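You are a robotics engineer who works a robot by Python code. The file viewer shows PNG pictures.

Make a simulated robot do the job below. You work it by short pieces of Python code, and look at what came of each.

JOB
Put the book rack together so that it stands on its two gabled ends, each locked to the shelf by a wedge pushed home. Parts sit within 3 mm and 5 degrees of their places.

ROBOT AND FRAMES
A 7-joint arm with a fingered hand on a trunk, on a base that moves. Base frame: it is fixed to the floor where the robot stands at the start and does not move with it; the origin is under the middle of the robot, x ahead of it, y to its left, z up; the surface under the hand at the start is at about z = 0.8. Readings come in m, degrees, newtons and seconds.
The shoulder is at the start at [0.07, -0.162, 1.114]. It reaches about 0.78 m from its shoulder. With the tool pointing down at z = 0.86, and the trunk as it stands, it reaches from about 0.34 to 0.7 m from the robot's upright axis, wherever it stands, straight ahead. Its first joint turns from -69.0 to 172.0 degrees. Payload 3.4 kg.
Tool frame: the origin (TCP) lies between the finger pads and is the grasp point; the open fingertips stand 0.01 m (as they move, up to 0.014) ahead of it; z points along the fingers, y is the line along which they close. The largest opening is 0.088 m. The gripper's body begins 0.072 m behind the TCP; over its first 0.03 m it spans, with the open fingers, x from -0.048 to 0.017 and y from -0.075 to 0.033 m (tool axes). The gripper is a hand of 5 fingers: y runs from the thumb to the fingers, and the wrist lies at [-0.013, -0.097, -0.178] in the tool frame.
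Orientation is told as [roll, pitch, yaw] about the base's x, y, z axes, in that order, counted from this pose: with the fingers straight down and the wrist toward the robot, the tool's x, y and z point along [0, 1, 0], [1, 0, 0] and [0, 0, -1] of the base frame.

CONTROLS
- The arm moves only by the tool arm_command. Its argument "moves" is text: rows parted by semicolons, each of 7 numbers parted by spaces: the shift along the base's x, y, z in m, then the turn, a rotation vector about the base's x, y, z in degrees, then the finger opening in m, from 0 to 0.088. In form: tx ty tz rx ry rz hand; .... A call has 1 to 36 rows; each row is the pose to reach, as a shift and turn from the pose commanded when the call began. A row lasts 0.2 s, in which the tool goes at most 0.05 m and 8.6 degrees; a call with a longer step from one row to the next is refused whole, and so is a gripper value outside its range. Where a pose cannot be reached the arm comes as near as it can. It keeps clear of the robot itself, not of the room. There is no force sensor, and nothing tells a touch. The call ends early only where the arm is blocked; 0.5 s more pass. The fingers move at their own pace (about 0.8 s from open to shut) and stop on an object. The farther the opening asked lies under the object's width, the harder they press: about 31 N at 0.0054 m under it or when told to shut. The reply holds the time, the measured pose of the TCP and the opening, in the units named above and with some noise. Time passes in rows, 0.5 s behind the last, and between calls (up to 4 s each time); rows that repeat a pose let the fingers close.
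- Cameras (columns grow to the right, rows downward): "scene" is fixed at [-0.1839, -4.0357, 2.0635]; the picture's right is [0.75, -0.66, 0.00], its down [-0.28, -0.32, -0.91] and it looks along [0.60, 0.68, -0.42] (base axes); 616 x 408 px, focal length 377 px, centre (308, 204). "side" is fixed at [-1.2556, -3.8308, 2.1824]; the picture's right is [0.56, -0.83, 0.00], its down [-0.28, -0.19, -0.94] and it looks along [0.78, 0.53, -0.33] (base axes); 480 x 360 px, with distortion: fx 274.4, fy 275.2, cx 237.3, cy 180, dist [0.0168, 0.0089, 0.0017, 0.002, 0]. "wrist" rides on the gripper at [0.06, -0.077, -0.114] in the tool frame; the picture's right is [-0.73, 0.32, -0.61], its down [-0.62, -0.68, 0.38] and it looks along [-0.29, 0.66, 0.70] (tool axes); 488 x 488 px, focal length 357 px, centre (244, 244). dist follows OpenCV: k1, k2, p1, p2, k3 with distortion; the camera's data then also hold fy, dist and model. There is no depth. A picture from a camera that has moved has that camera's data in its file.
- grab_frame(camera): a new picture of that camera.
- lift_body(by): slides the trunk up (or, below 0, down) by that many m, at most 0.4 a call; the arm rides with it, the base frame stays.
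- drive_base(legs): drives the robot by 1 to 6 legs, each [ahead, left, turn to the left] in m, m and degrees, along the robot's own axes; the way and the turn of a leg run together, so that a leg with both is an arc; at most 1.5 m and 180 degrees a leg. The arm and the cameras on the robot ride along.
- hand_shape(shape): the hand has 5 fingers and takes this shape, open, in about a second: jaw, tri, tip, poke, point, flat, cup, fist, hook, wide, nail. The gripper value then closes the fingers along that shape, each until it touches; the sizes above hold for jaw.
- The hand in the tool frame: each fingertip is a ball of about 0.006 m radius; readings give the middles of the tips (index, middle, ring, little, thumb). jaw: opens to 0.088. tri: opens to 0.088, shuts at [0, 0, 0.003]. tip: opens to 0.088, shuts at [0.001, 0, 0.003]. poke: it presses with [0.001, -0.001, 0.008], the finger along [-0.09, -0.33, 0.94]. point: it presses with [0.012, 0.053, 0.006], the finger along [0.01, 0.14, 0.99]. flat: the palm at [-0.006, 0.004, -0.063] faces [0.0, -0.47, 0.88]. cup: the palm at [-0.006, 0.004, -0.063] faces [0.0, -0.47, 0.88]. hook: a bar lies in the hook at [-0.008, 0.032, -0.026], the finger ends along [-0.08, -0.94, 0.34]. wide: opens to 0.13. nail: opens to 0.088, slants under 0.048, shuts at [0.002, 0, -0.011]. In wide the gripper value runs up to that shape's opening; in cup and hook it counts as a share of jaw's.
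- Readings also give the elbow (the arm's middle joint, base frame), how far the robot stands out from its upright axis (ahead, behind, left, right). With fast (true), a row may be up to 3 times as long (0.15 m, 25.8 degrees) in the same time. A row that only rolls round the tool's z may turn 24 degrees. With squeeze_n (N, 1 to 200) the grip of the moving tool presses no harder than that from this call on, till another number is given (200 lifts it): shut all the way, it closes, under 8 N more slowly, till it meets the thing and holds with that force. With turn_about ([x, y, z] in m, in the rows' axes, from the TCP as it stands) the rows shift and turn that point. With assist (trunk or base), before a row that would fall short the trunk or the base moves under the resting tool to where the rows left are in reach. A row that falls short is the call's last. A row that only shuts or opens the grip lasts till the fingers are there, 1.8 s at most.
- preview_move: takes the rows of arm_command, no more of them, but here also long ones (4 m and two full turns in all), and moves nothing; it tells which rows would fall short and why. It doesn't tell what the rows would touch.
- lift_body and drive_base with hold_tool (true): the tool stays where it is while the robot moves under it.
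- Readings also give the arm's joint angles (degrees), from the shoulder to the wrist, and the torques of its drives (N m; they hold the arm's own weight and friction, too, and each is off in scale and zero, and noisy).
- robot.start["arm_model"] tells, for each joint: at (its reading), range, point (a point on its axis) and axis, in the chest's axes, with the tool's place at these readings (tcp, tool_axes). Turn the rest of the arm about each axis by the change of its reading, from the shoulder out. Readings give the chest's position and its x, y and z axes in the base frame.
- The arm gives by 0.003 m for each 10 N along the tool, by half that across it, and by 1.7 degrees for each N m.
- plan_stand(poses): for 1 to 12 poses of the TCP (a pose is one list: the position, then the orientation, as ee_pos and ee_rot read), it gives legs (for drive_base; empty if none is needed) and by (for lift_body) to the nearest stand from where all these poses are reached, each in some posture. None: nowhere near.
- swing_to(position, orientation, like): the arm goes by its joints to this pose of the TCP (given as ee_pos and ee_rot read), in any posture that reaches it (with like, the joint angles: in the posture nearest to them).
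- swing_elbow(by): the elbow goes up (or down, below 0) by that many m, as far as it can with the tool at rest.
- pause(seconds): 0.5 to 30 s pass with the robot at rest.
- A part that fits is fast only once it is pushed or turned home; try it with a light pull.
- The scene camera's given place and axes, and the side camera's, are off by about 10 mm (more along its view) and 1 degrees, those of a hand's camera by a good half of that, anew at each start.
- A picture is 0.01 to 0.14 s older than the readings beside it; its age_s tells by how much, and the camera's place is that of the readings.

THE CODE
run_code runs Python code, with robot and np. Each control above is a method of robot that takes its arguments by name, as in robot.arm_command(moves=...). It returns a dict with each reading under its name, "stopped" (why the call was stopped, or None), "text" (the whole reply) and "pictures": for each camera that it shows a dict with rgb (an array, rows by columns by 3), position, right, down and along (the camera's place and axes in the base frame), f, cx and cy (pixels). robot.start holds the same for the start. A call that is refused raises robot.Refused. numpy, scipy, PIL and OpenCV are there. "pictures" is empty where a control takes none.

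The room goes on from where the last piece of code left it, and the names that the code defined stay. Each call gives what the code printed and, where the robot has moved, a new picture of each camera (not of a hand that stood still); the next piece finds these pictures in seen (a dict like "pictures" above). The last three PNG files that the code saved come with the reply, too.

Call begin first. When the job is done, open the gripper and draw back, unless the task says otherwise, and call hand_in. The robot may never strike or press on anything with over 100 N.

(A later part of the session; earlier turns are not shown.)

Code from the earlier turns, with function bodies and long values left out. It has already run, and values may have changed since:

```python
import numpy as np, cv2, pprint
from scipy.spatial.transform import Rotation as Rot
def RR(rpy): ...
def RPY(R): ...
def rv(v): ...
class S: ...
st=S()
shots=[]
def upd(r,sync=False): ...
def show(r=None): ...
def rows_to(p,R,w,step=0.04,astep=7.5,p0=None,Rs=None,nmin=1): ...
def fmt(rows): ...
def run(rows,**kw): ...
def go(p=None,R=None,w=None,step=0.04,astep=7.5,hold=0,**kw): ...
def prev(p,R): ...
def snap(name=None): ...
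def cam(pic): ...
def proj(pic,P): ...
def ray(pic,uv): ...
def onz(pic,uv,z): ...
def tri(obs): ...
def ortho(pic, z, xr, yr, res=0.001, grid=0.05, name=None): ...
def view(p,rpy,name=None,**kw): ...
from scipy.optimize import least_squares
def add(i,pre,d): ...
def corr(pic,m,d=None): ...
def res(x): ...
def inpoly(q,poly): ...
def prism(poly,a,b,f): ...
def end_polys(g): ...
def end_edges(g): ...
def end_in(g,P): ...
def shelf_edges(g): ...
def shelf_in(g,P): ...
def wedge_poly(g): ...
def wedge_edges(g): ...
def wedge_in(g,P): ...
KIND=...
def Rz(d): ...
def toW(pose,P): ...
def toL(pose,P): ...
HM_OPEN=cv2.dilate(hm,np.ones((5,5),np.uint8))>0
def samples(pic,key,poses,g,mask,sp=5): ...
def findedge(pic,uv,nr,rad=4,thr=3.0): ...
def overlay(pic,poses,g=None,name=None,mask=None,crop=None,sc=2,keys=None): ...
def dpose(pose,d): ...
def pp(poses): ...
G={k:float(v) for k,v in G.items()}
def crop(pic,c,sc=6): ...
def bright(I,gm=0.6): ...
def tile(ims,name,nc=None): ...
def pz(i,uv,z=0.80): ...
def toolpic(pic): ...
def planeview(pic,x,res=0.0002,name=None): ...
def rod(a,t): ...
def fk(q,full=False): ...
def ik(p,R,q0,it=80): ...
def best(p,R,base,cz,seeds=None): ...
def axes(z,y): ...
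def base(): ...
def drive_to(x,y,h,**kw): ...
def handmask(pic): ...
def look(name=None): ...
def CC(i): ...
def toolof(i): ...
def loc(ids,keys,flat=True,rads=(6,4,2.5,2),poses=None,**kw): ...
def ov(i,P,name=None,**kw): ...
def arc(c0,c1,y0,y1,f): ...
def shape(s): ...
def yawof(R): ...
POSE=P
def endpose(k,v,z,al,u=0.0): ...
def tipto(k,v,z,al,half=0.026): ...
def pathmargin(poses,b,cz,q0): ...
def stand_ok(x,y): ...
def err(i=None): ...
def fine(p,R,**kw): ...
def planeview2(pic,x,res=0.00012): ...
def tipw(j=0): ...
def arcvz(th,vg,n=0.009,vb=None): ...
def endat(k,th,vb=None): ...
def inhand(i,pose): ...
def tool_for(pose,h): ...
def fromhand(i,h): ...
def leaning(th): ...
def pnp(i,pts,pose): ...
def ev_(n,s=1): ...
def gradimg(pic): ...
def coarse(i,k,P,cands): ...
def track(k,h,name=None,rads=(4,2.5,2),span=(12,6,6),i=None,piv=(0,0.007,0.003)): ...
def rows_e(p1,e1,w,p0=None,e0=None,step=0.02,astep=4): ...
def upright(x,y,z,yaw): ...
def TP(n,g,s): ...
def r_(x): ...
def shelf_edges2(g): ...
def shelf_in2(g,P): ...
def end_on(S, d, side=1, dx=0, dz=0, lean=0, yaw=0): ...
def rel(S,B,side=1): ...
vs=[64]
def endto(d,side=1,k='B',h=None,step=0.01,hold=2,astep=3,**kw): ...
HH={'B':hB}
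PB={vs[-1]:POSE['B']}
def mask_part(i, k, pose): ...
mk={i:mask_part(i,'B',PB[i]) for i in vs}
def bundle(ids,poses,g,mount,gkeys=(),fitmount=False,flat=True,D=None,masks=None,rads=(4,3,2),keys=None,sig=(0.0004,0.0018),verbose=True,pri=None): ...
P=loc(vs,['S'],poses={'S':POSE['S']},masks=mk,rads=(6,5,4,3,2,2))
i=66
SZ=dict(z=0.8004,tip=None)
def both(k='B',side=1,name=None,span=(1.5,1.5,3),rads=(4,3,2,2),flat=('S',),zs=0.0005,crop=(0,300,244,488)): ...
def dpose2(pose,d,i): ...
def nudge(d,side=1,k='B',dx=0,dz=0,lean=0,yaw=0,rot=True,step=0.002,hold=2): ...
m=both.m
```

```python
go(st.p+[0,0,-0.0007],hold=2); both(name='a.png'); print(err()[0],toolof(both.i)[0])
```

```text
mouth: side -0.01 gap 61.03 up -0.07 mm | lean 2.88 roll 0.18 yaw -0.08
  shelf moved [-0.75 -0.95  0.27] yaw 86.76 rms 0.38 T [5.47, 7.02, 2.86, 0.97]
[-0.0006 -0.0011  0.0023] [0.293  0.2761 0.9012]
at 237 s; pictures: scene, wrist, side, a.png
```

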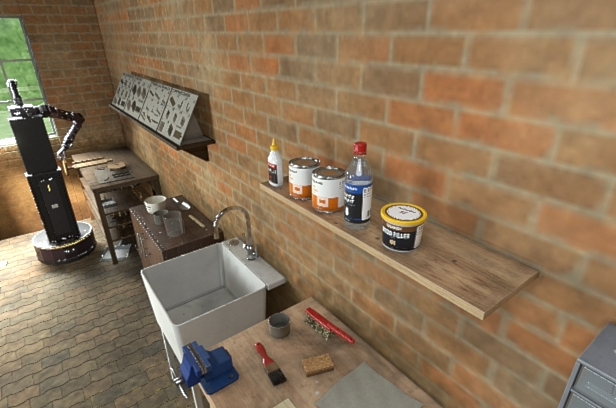

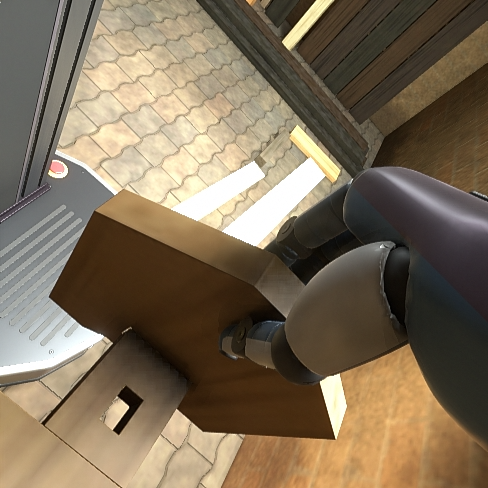

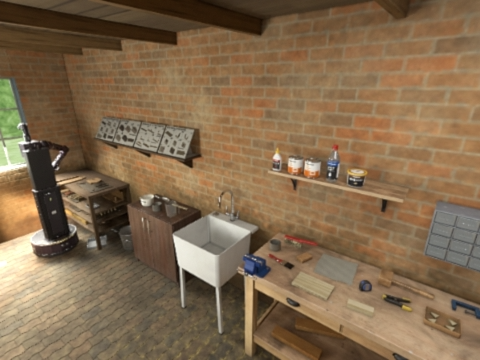

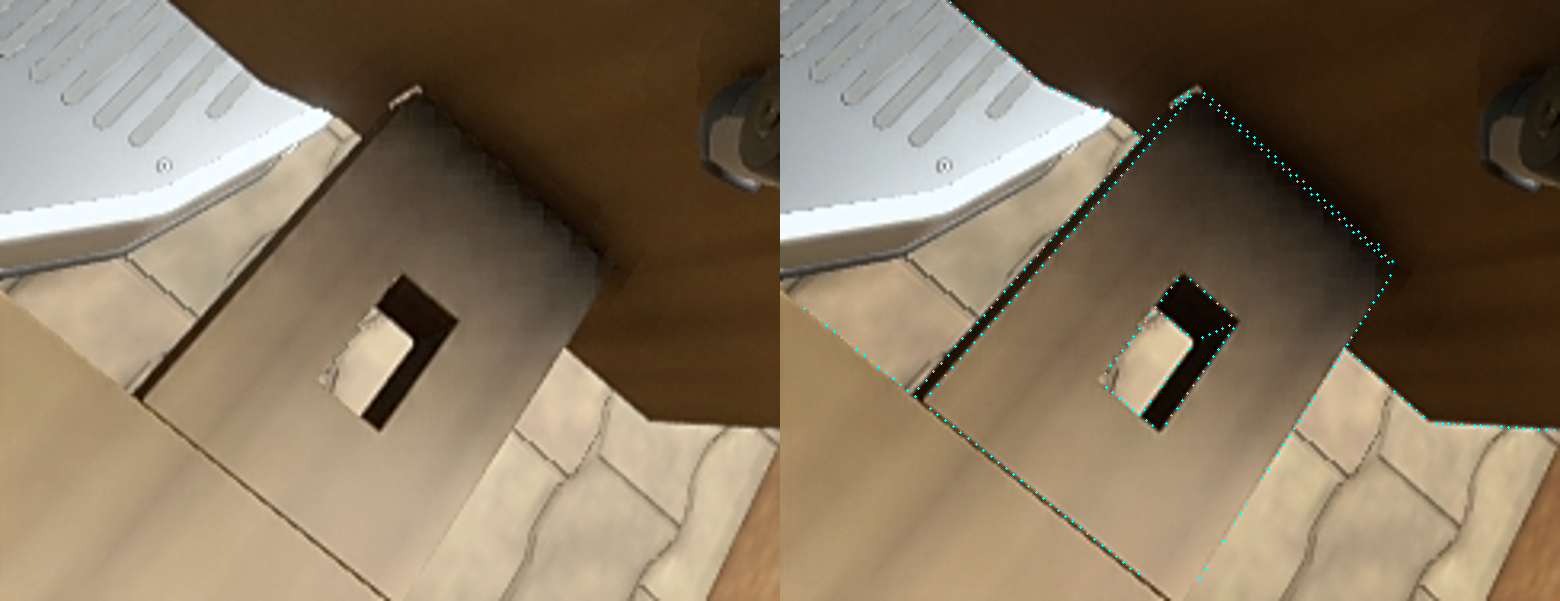

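```python
go(st.p+[0,0,0.0013],step=0.0007,hold=2); both(name='a.png'); print(err()[0],toolof(both.i)[0])
```

```text
mouth: side -0.52 gap 57.24 up 0.47 mm | lean 0.79 roll 0.01 yaw -0.02
  shelf moved [ 0.62 -0.41 -0.15] yaw 86.48 rms 0.38 T [7.09, 5.68, 2.88, 2.23]
[ 0.0001 -0.0014  0.0012] [0.2938 0.2759 0.9013]
at 238 s; pictures: scene, wrist, side, a.png
```

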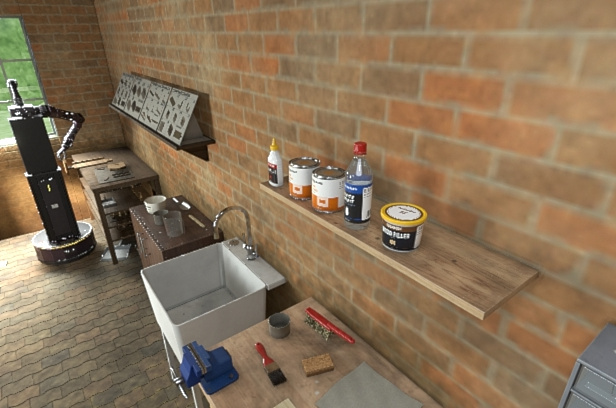

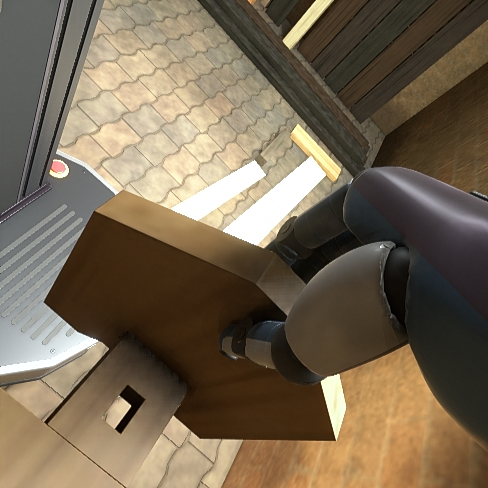

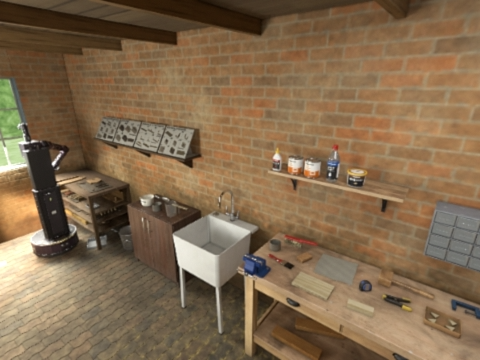

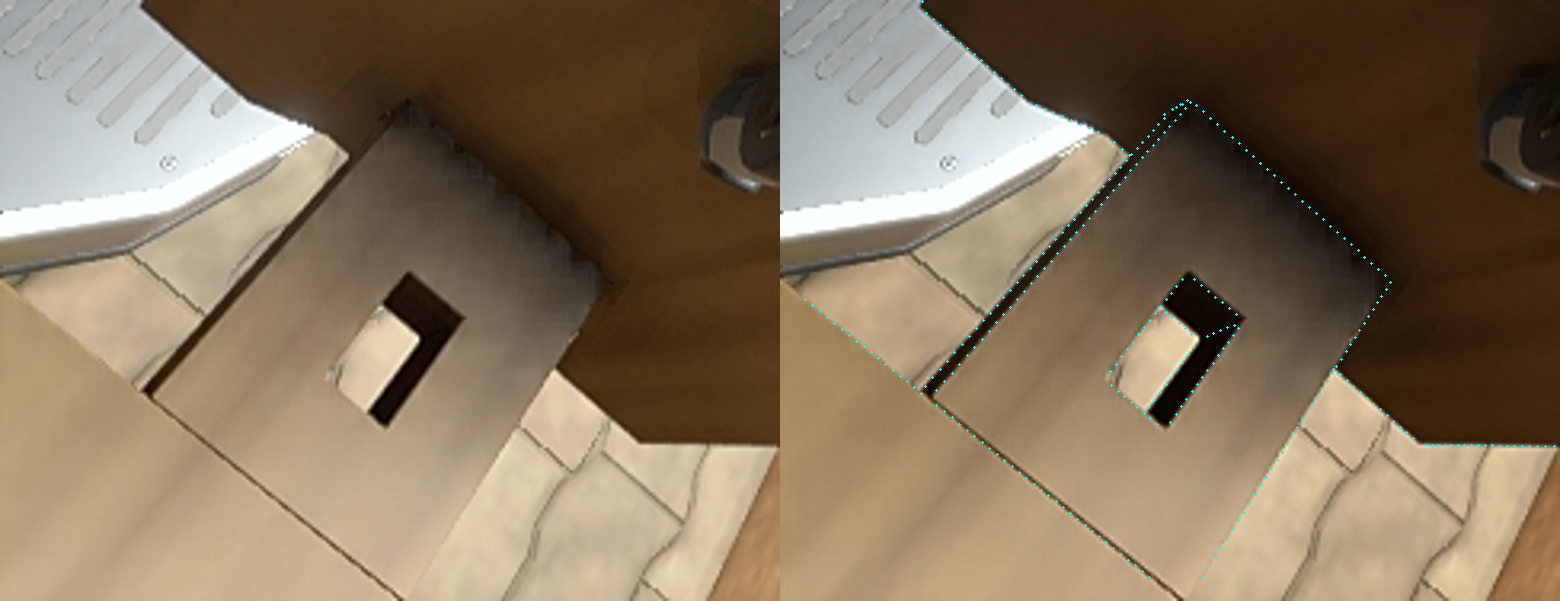

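```python
Sref=POSE['S']; ax=Sref[1][:,1]
go(st.p+[0,0,0.0002],hold=0)
for n in range(5):
    go(st.p-ax*0.006,step=0.002,hold=1); m,a=both(name='a.png')
    print('   total shelf shift',(Sref[1].T@(POSE['S'][0]-Sref[0])*1000).round(1))
    if abs(a[0])>2.0: break
```

```text
mouth: side -0.08 gap 51.41 up 0.54 mm | lean 0.92 roll 0.20 yaw -0.13
  shelf moved [-0.94  0.23 -0.29] yaw 86.58 rms 0.38 T [7.12, 6.19, 3.25, 1.56]
   total shelf shift [-0.6  0.2 -0.3]
  mouth: side 0.02 gap 45.41 up -0.21 mm | lean 0.85 roll 0.15 yaw -0.33
  shelf moved [-0.73  0.5  -0.35] yaw 86.51 rms 0.38 T [6.52, 6.72, 3.21, 1.73]
   total shelf shift [-1.6  0.7 -0.6]
  mouth: side -0.02 gap 44.28 up 0.46 mm | lean 2.56 roll -0.11 yaw -0.21
  shelf moved [ 1.95 -1.32  0.39] yaw 86.42 rms 0.38 T [5.77, 8.66, 3.17, 0.55]
   total shelf shift [ 0.1 -0.6 -0.2]
at 241 s; pictures: scene, wrist, side, a.png
```

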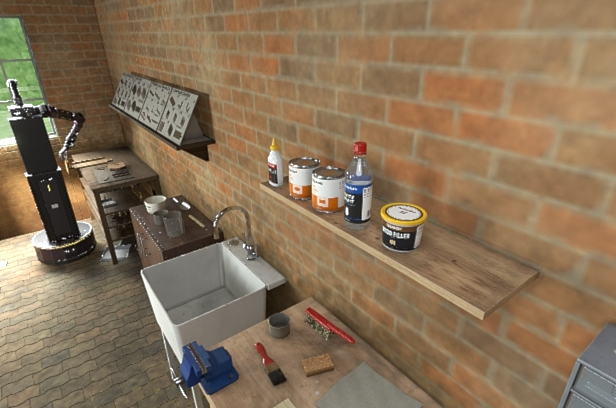

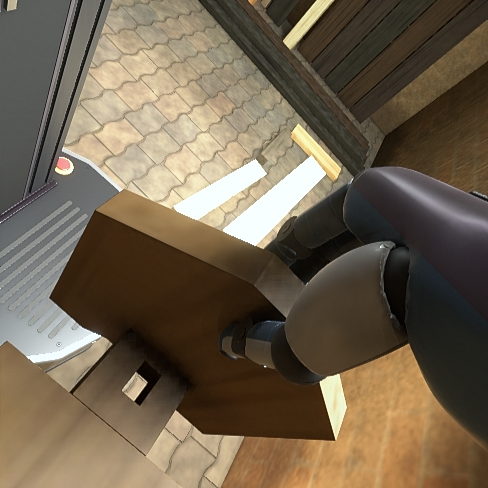

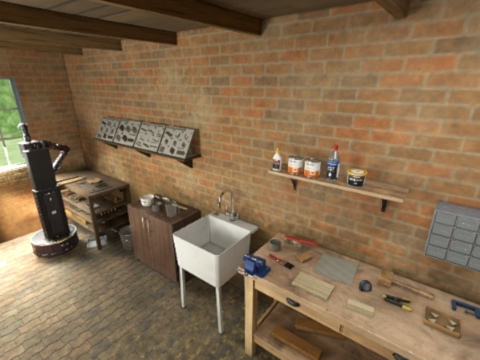

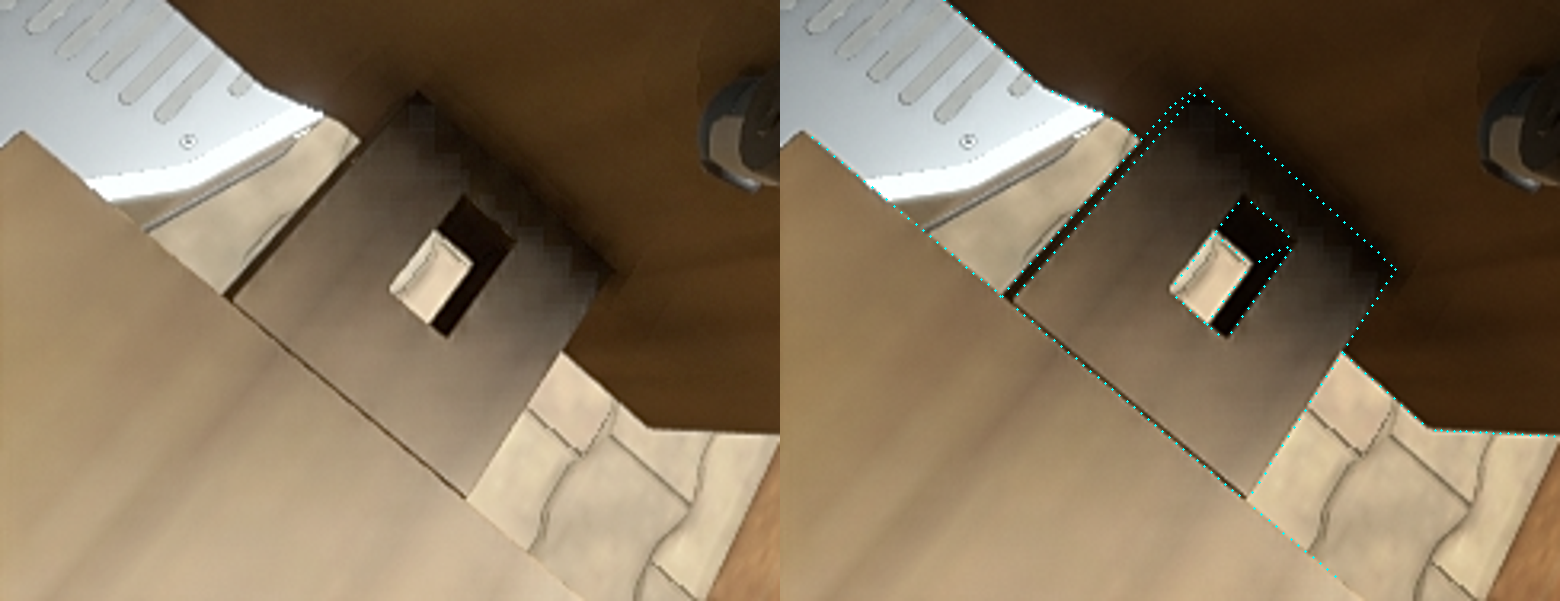

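```python
def turn_hand(deg,shift=(0,0,0),k='B',side=1,about=None,hold=2):
    Q=POSE['S'][1]@Rz(0 if side==1 else 180); Rr=rv(Q@np.array(deg,float)); c=st.p if about is None else toW(POSE[k],np.array(about))
    return go(c+Rr@(st.p-c)+Q@np.array(shift,float),Rr@st.R,step=0.002,astep=0.7,hold=hold)
turn_hand([-1.0,0,0],[0,0,0.0007]); m,a=both(name='a.png')
for n in range(7):
    if abs(a[0])>2.0 or m[1]<0.008: break
    go(st.p-ax*0.006,step=0.002,hold=1); m,a=both(name='a.png')
    print('   total shelf shift',(Sref[1].T@(POSE['S'][0]-Sref[0])*1000).round(1))
```

```text
mouth: side -0.36 gap 39.28 up 1.26 mm | lean 0.49 roll -0.01 yaw 0.01
  shelf moved [-0.37 -1.6  -0.1 ] yaw 86.01 rms 0.40 T [7.5, 6.51, 3.63, 2.1]
  mouth: side -0.17 gap 34.16 up 0.96 mm | lean 0.18 roll -0.08 yaw -0.38
  shelf moved [-0.24  0.85  0.3 ] yaw 86.35 rms 0.35 T [5.97, 7.38, 3.47, 1.31]
   total shelf shift [-0.8 -1.3 -0.1]
  mouth: side -0.08 gap 29.16 up 0.65 mm | lean 0.13 roll -0.07 yaw -0.41
  shelf moved [ 0.3  -2.26 -0.21] yaw 86.39 rms 0.37 T [5.96, 7.45, 3.45, 1.44]
   total shelf shift [-0.3 -3.6 -0.3]
  mouth: side 0.04 gap 23.14 up -0.43 mm | lean 0.17 roll -0.07 yaw -0.43
  shelf moved [0.27 1.85 0.01] yaw 86.48 rms 0.40 T [6.04, 7.24, 3.07, 1.61]
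   total shelf shift [ 0.2 -1.7 -0.2]
  mouth: side -0.05 gap 16.25 up 0.21 mm | lean 0.06 roll -0.02 yaw -0.27
  shelf moved [-0.06 -0.72  0.36] yaw 86.43 rms 0.40 T [6.02, 7.68, 3.48, 1.12]
   total shelf shift [ 0.  -2.5  0.1]
  mouth: side -0.11 gap 10.98 up 0.34 mm | lean -0.11 roll 0.45 yaw 0.86
  shelf moved [ 1.06  0.51 -0.12] yaw 86.34 rms 0.41 T [6.69, 7.87, 3.29, 1.17]
   total shelf shift [ 0.8 -1.9 -0. ]
  mouth: side -0.51 gap 3.22 up 0.96 mm | lean -0.37 roll 0.37 yaw 0.96
  shelf moved [-1.39  1.47 -0.06] yaw 86.40 rms 0.39 T [6.4, 7.11, 3.02, 1.45]
   total shelf shift [-0.4 -0.5 -0.1]
at 248 s; pictures: scene, wrist, side, a.png
```

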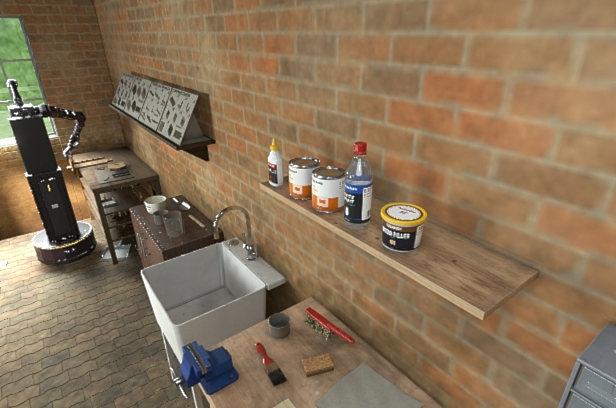

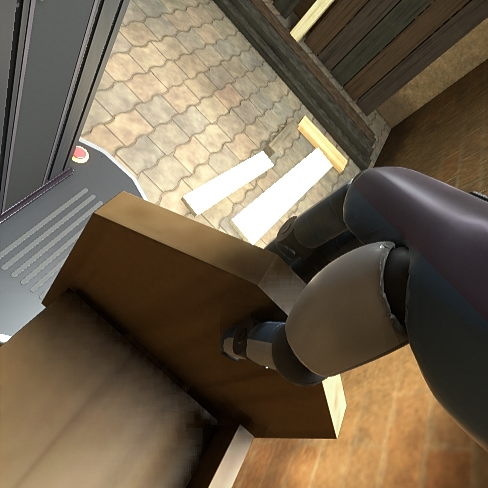

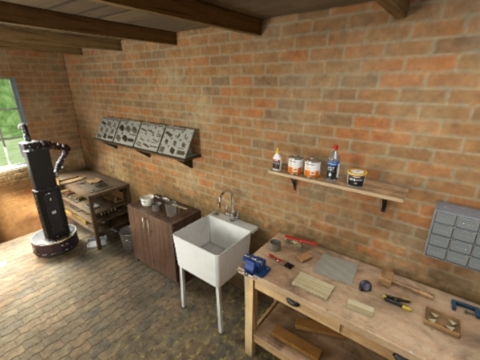

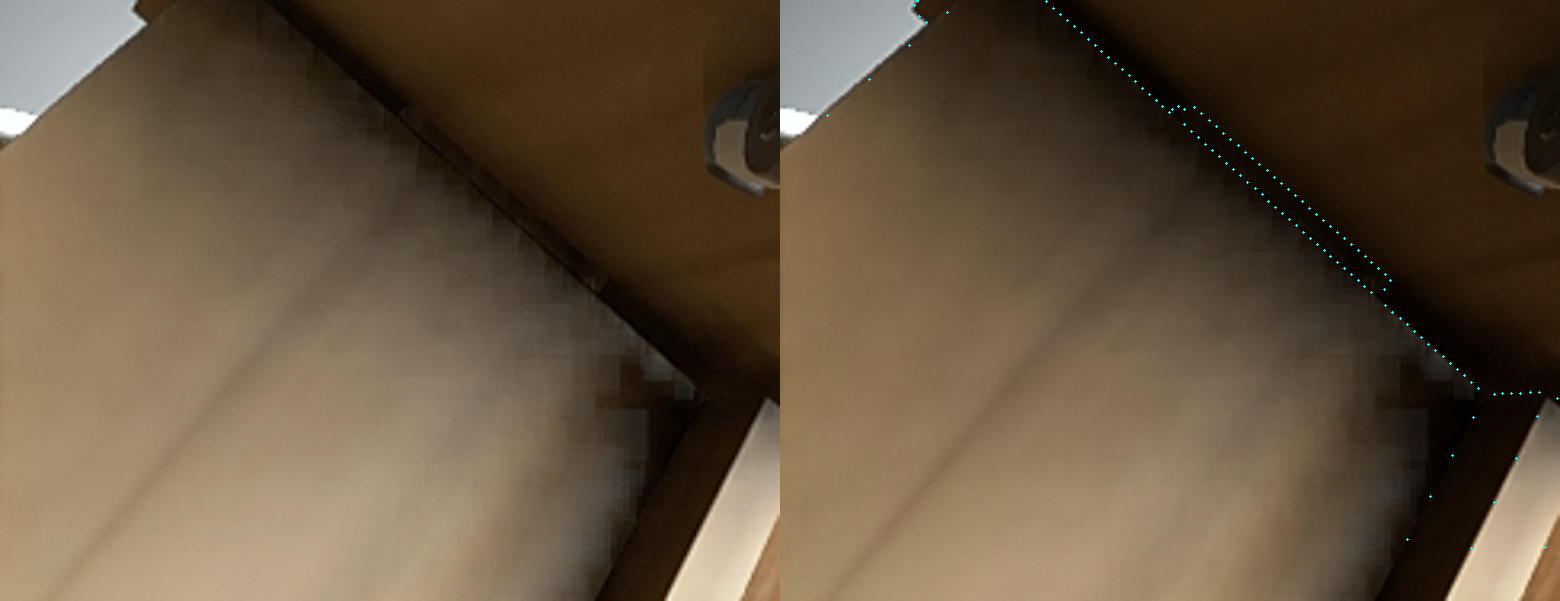

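```python
go(st.p-ax*0.006,step=0.0015,hold=2); m,a=both(name='a.png'); print((Sref[1].T@(POSE['S'][0]-Sref[0])*1000).round(1))
S1=(Sref[0]+Sref[1]@[0,-0.003,0],Sref[1]); piv=toW(S1,np.array([0,-0.21,0])); xs=S1[1][:,0]
p0_,R0_=st.p.copy(),st.R.copy()
def lifted(phi,push=0,dz=0):
    Q=rv(xs*phi); return piv+Q@(p0_-piv)-ax*push+[0,0,dz],Q@R0_,0.0
rows=[lifted(f,dz=0.001) for f in np.linspace(0.5,4,8)]
run(rows+rows[-1:]); show(); HH['B']=track('B',HH['B'],'b.png',span=(3,3,3))
```

```text
mouth: side 0.14 gap -0.38 up -0.19 mm | lean 0.95 roll 0.22 yaw 0.41
  shelf moved [-1.17 -0.39 -0.02] yaw 86.40 rms 0.40 T [5.62, 9.03, 3.2, 0.61]
[-1.6 -0.9 -0.1]
t 251.6 pos [0.3613, 0.2715, 0.927] rot [1.6, -1.9, -174.1] w 0.005 stopped None
  J [38.3, 74.0, -97.1, 95.2, 128.9, -36.2, -115.4] T [5.71, 8.45, 3.99, 1.1, 0.56, -0.74, 0.03] cmd [0.3611 0.273  0.9271] [   1.6   -2.  -174.5]
shot 85
B [0.3531 0.2718 0.7823] [93.99 -0.23 87.06]
 score 9.6 TCP in part [ 0.0006  0.1452 -0.0015] turn in hand [ 0.77 -0.26  0.32] tips [[-0.0057, 0.1419, -0.011], [0.0063, 0.1402, -0.0129], [0.0031, 0.1428, 0.0125]]
at 252 s; pictures: scene, wrist, side, a.png, b.png
```

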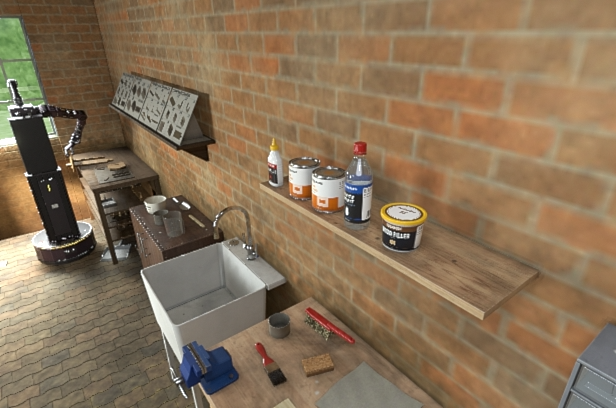

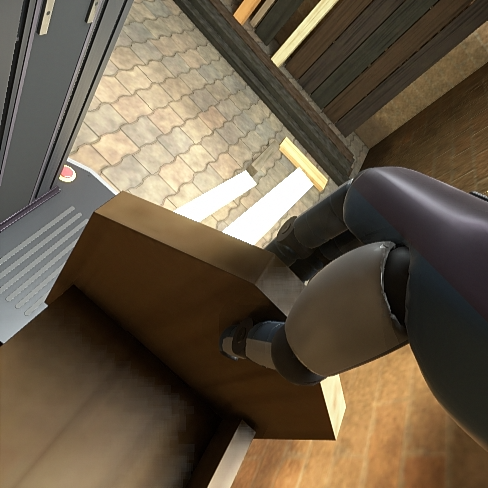

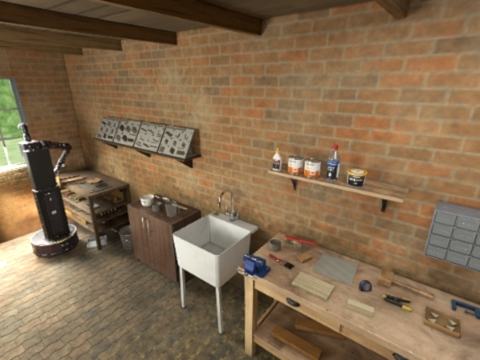

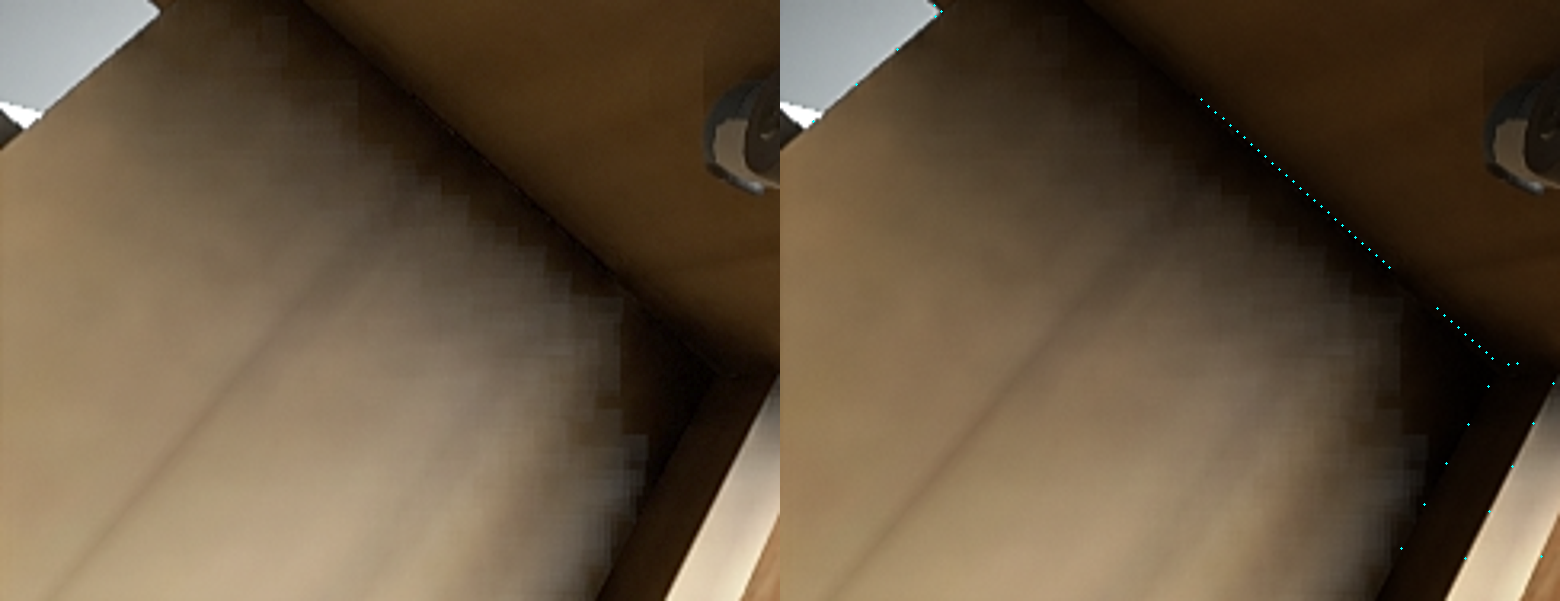

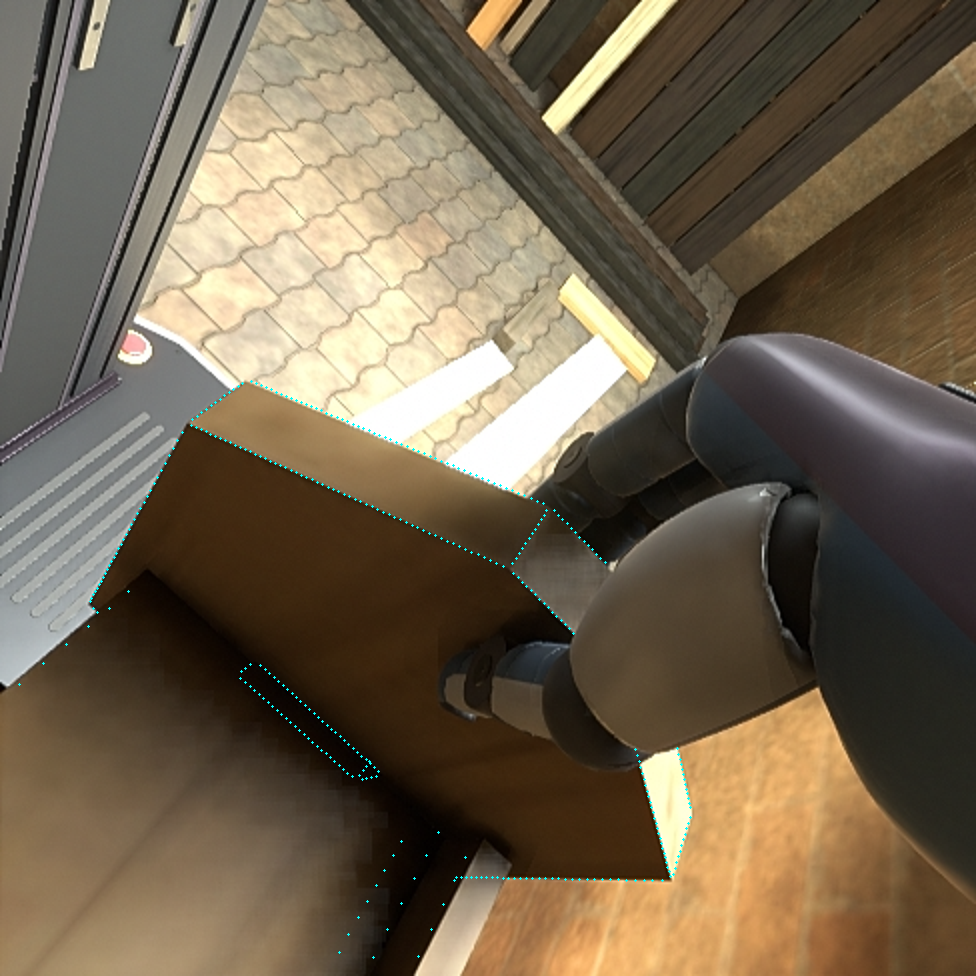

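```python
def shelf_from(B,side=1):
    R=B[1]@rv([-90,0,0])@Rz(0 if side==1 else 180); return toW(B,np.array([0,0.054,0.009]))-R@[0,side*G['sL'],0.009],R
rows=[lifted(f,dz=0.001) for f in np.linspace(4.5,8.5,9)]
run(rows+rows[-1:]); POSE['S']=shelf_from(fromhand(look(),HH['B'])); HH['B']=track('B',HH['B'],span=(3,3,3))
feet=toW(POSE['B'],np.array([ev_('a0'),ev_('a5')])); print(feet)
rows=[lifted(8.5,d,0.001) for d in np.linspace(0.006,0.125,20)]
t=robot.preview_move(moves=fmt(rows))['text']; print(t[:300])
if feet[:,2].min()>0.805 and t.startswith('every'):
    run(rows[:10]+rows[9:10]); POSE['S']=shelf_from(fromhand(look(),HH['B'])); HH['B']=track('B',HH['B'],'a.png',span=(3,3,4.5)); show()
    print(toW(POSE['B'],np.array([ev_('a0'),ev_('a5')])))
```

```text
shot 86
shot 87
B [0.3521 0.2723 0.8118] [98.33 -0.24 87.02]
 score 10.7 TCP in part [ 0.0006  0.1452 -0.0015] turn in hand [ 0.31  0.1  -0.01] tips [[-0.0057, 0.142, -0.0111], [0.0063, 0.1403, -0.013], [0.0031, 0.1427, 0.0124]]
[[0.3649 0.3466 0.8108]
 [0.3571 0.1971 0.8102]]
every row is in reach
fingertips at the last pose, as now bent (base frame): [[0.485, 0.257, 0.953], [0.485, 0.27, 0.952], [0.487, 0.287, 0.956], [0.489, 0.298, 0.966], [0.51, 0.265, 0.951]]
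shot 88
shot 89
B [0.4147 0.2706 0.811 ] [98.22 -0.27 87.05]
 score 10.4 TCP in part [ 0.0007  0.1452 -0.0016] turn in hand [ 0.13 -0.04 -0.22] tips [[-0.0056, 0.142, -0.0112], [0.0064, 0.1403, -0.013], [0.0031, 0.1427, 0.0124]]
t 256.2 pos [0.4342, 0.2675, 0.9545] rot [0.8, -6.7, -174.3] w 0.0052 stopped None
  J [34.0, 79.3, -90.2, 83.3, 143.7, -52.8, -134.3] T [5.29, 10.6, 4.02, -0.03, 0.54, -0.95, 0.03] cmd [0.4343 0.2685 0.9552] [   0.9   -6.5 -174.4]
[[0.4273 0.3449 0.81  ]
 [0.4196 0.1954 0.8094]]
at 256 s; pictures: scene, wrist, side, a.png
```

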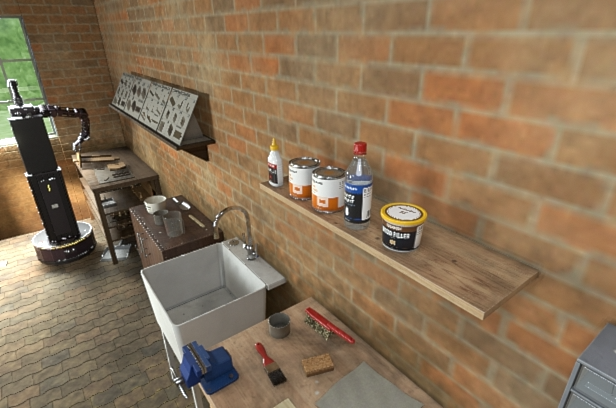

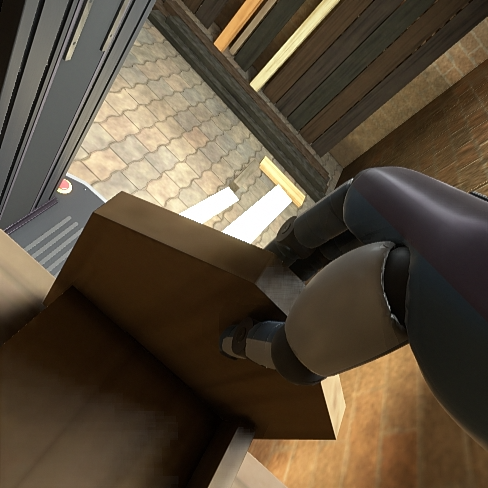

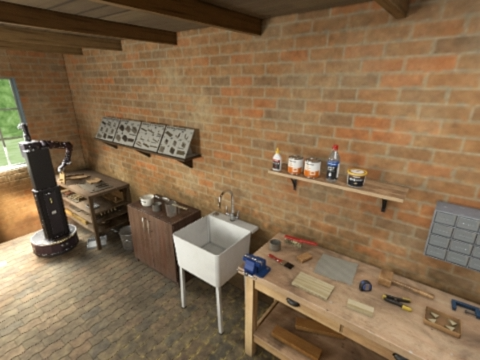

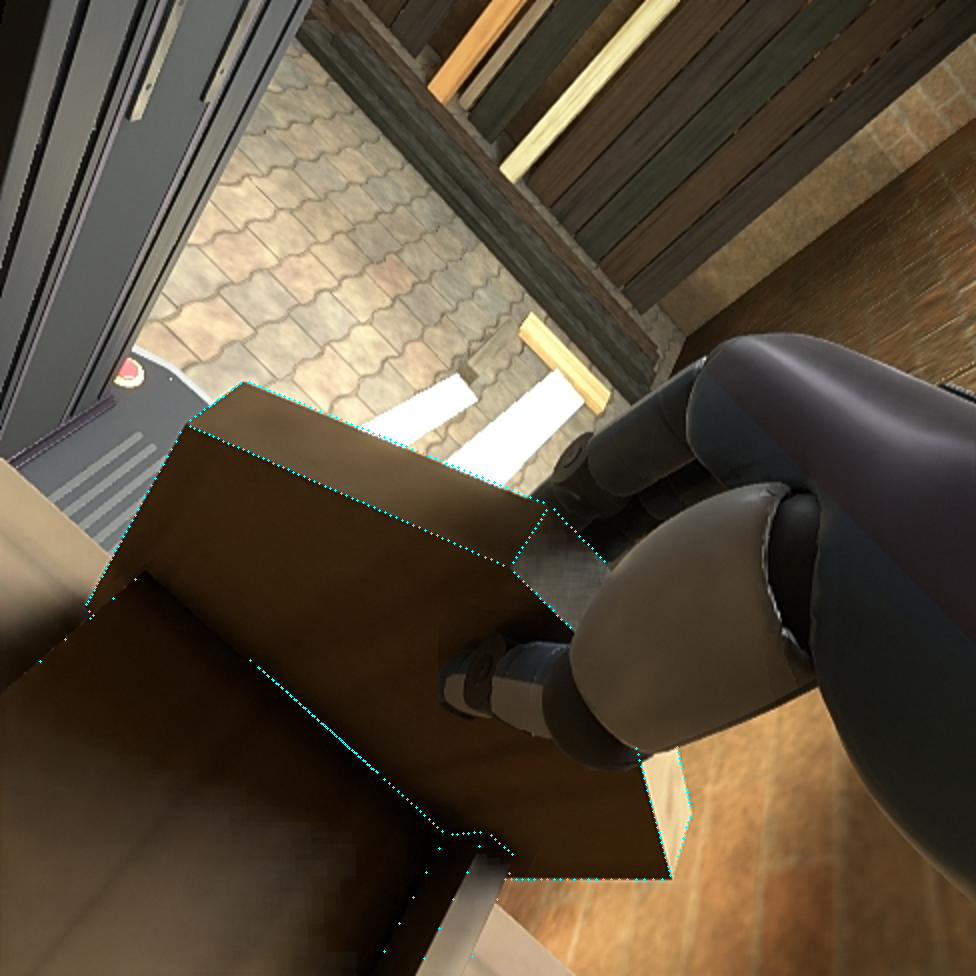

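```python
run(rows[10:]+rows[-1:])
rows=[lifted(f,0.125,0.001) for f in (8.2,7.9,7.6,7.3,7.05,6.9)]
run(rows+rows[-1:]); POSE['S']=shelf_from(fromhand(look(),HH['B'])); HH['B']=track('B',HH['B'],span=(3,3,4.5)); show()
print(toW(POSE['B'],np.array([ev_('a0'),ev_('a5')])))
go(w=0.016,hold=2); go(w=0.024,hold=2); go(w=0.05,hold=3); go(st.p-st.R[:,2]*0.06,step=0.015,hold=1)
i1=look(); POSE['S']=shelf_from(POSE['B']); P=loc([i1],['B','S'],flat=False,rads=(5,3,2)); ov(i1,P,'a.png'); rel(P['S'],P['B']); POSE.update(P)
```

```text
shot 90
shot 91
B [0.4776 0.2649 0.8029] [96.52 -0.12 86.94]
 score 9.8 TCP in part [ 0.0003  0.145  -0.0014] turn in hand [-0.09  0.15  0.28] tips [[-0.0059, 0.1418, -0.011], [0.0091, 0.1406, -0.0115], [0.0029, 0.1425, 0.0125]]
t 260.2 pos [0.4935, 0.2639, 0.9476] rot [1.0, -4.8, -174.3] w 0.0053 stopped None
  J [31.3, 77.2, -88.0, 68.6, 146.6, -61.7, -142.3] T [4.91, 10.51, 2.97, -0.92, 0.26, -0.67, 0.0] cmd [0.4927 0.265  0.9453] [   1.2   -4.9 -174.4]
[[0.4904 0.3392 0.802 ]
 [0.4824 0.1897 0.8018]]
shot 92
B [0.4774 0.2657 0.8036] [96.39 -0.11 86.86]
S [0.6378 0.2595 0.8227] [ 9.5  -0.27 87.98]
  mouth: side 0.27 gap -0.78 up 0.13 mm | lean -3.11 roll -0.00 yaw -1.13
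at 266 s; pictures: scene, wrist, side, a.png
```

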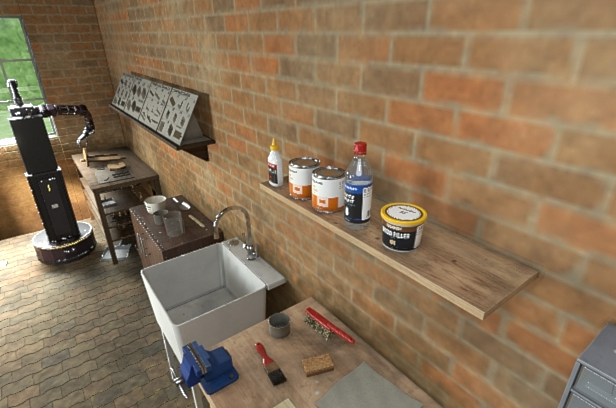

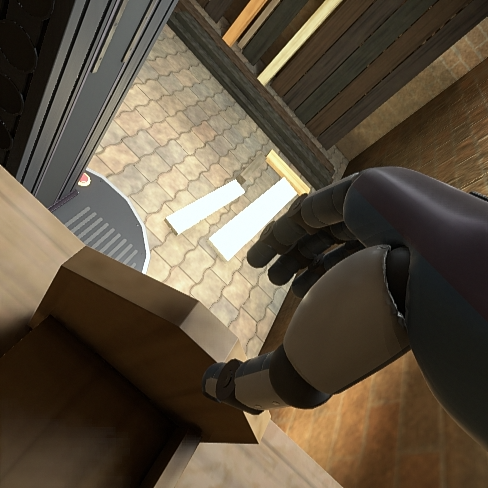

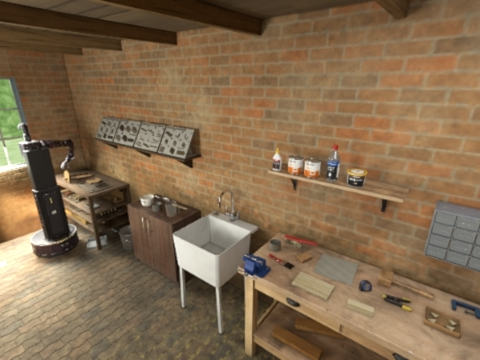

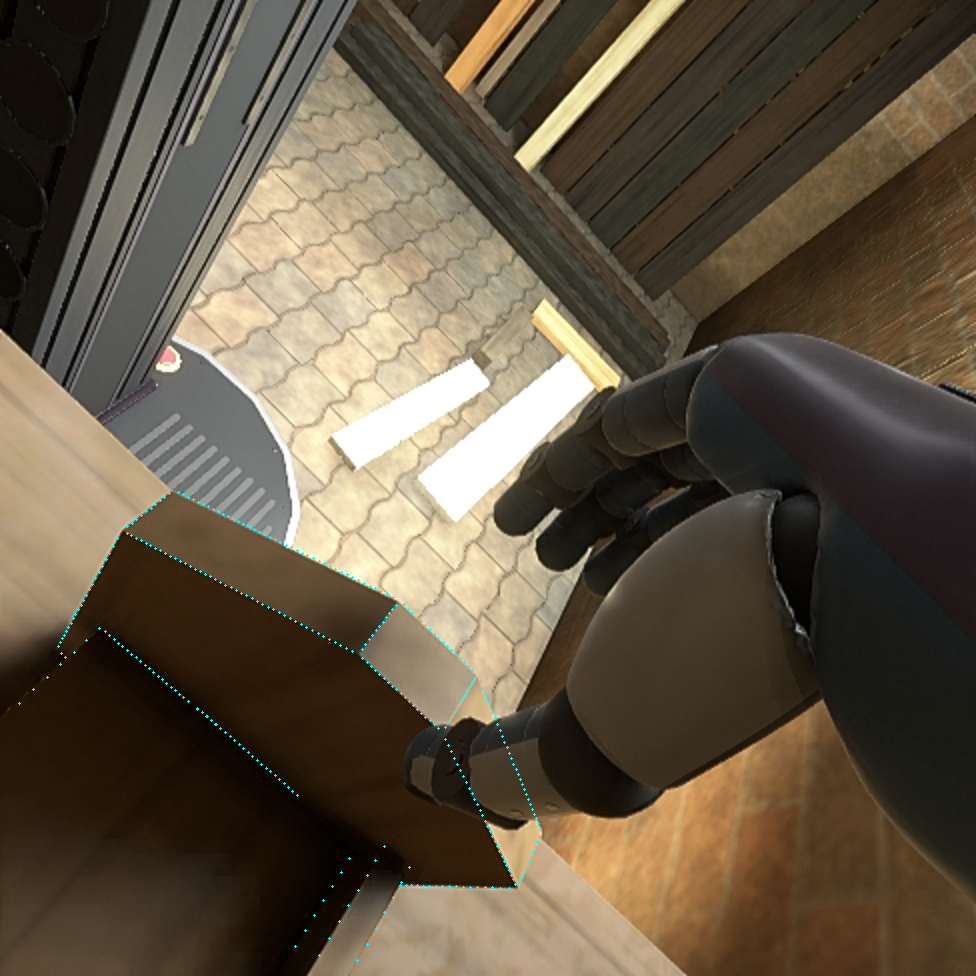

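```python
go([0.42,0.30,1.08],[0,0,150],step=0.03); run(rows_e([0.33,0.40,1.10],[0,0,110],st.w,astep=7,step=0.04))
drive_to(-0.02,0.05,10); show()
upd(robot.lift_body(by=-0.17,hold_tool=True),True); print(st.last['chest position'])
POSE['S']=shelf_from(POSE['B'])
ids=[]
for p,e in [([0.40,0.12,1.03],[0,0,40]),([0.38,0.20,0.96],[0,-15,10]),([0.52,0.08,1.03],[0,0,60])]:
    t=prev(p,e)
    if not t.startswith('every'): print(t[:200]); continue
    go(p,e,hold=2); ids.append(look())
P=loc(ids,['B','S'],flat=False,rads=(8,6,4,3,2,2)); rel(P['S'],P['B']); POSE.update(P); print(loc.D*1000)
for i,n in zip(ids,'abc'): ov(i,P,n+'.png')
```

```text
base [-0.0151, 0.0535, 9.2] None [0.427, 0.261, 0.261, 0.537]
t 273.5 pos [0.3841, -0.1421, 1.1014] rot [0.0, -0.1, 29.7] w 0.0489 stopped None
  J [28.7, 85.5, -59.3, 133.3, 37.8, -41.6, 46.2] T [5.38, 7.88, 4.5, 1.49, -0.25, 0.31, -0.03] cmd [ 0.3841 -0.1421  1.1014] [ 0.  -0.1 29.7]
[-0.0197, 0.0452, 1.2413]
shot 93
shot 94
shot 95
B [0.4769 0.2645 0.8025] [96.44  0.09 87.09]
S [0.6401 0.2554 0.8272] [ 7.16 -0.05 86.8 ]
  mouth: side 0.16 gap 0.84 up 0.27 mm | lean -0.72 roll 0.17 yaw 0.27
[[ 0.2887 -0.0691  0.6442  1.53   -1.5781 -0.1699]
 [-0.0679  0.2325 -0.449  -0.517   1.1964  0.5265]
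 [-0.2207 -0.1637 -0.1954 -0.6081  0.0377  0.3659]]
at 284 s; pictures: scene, wrist, side, a.png, b.png, c.png
```

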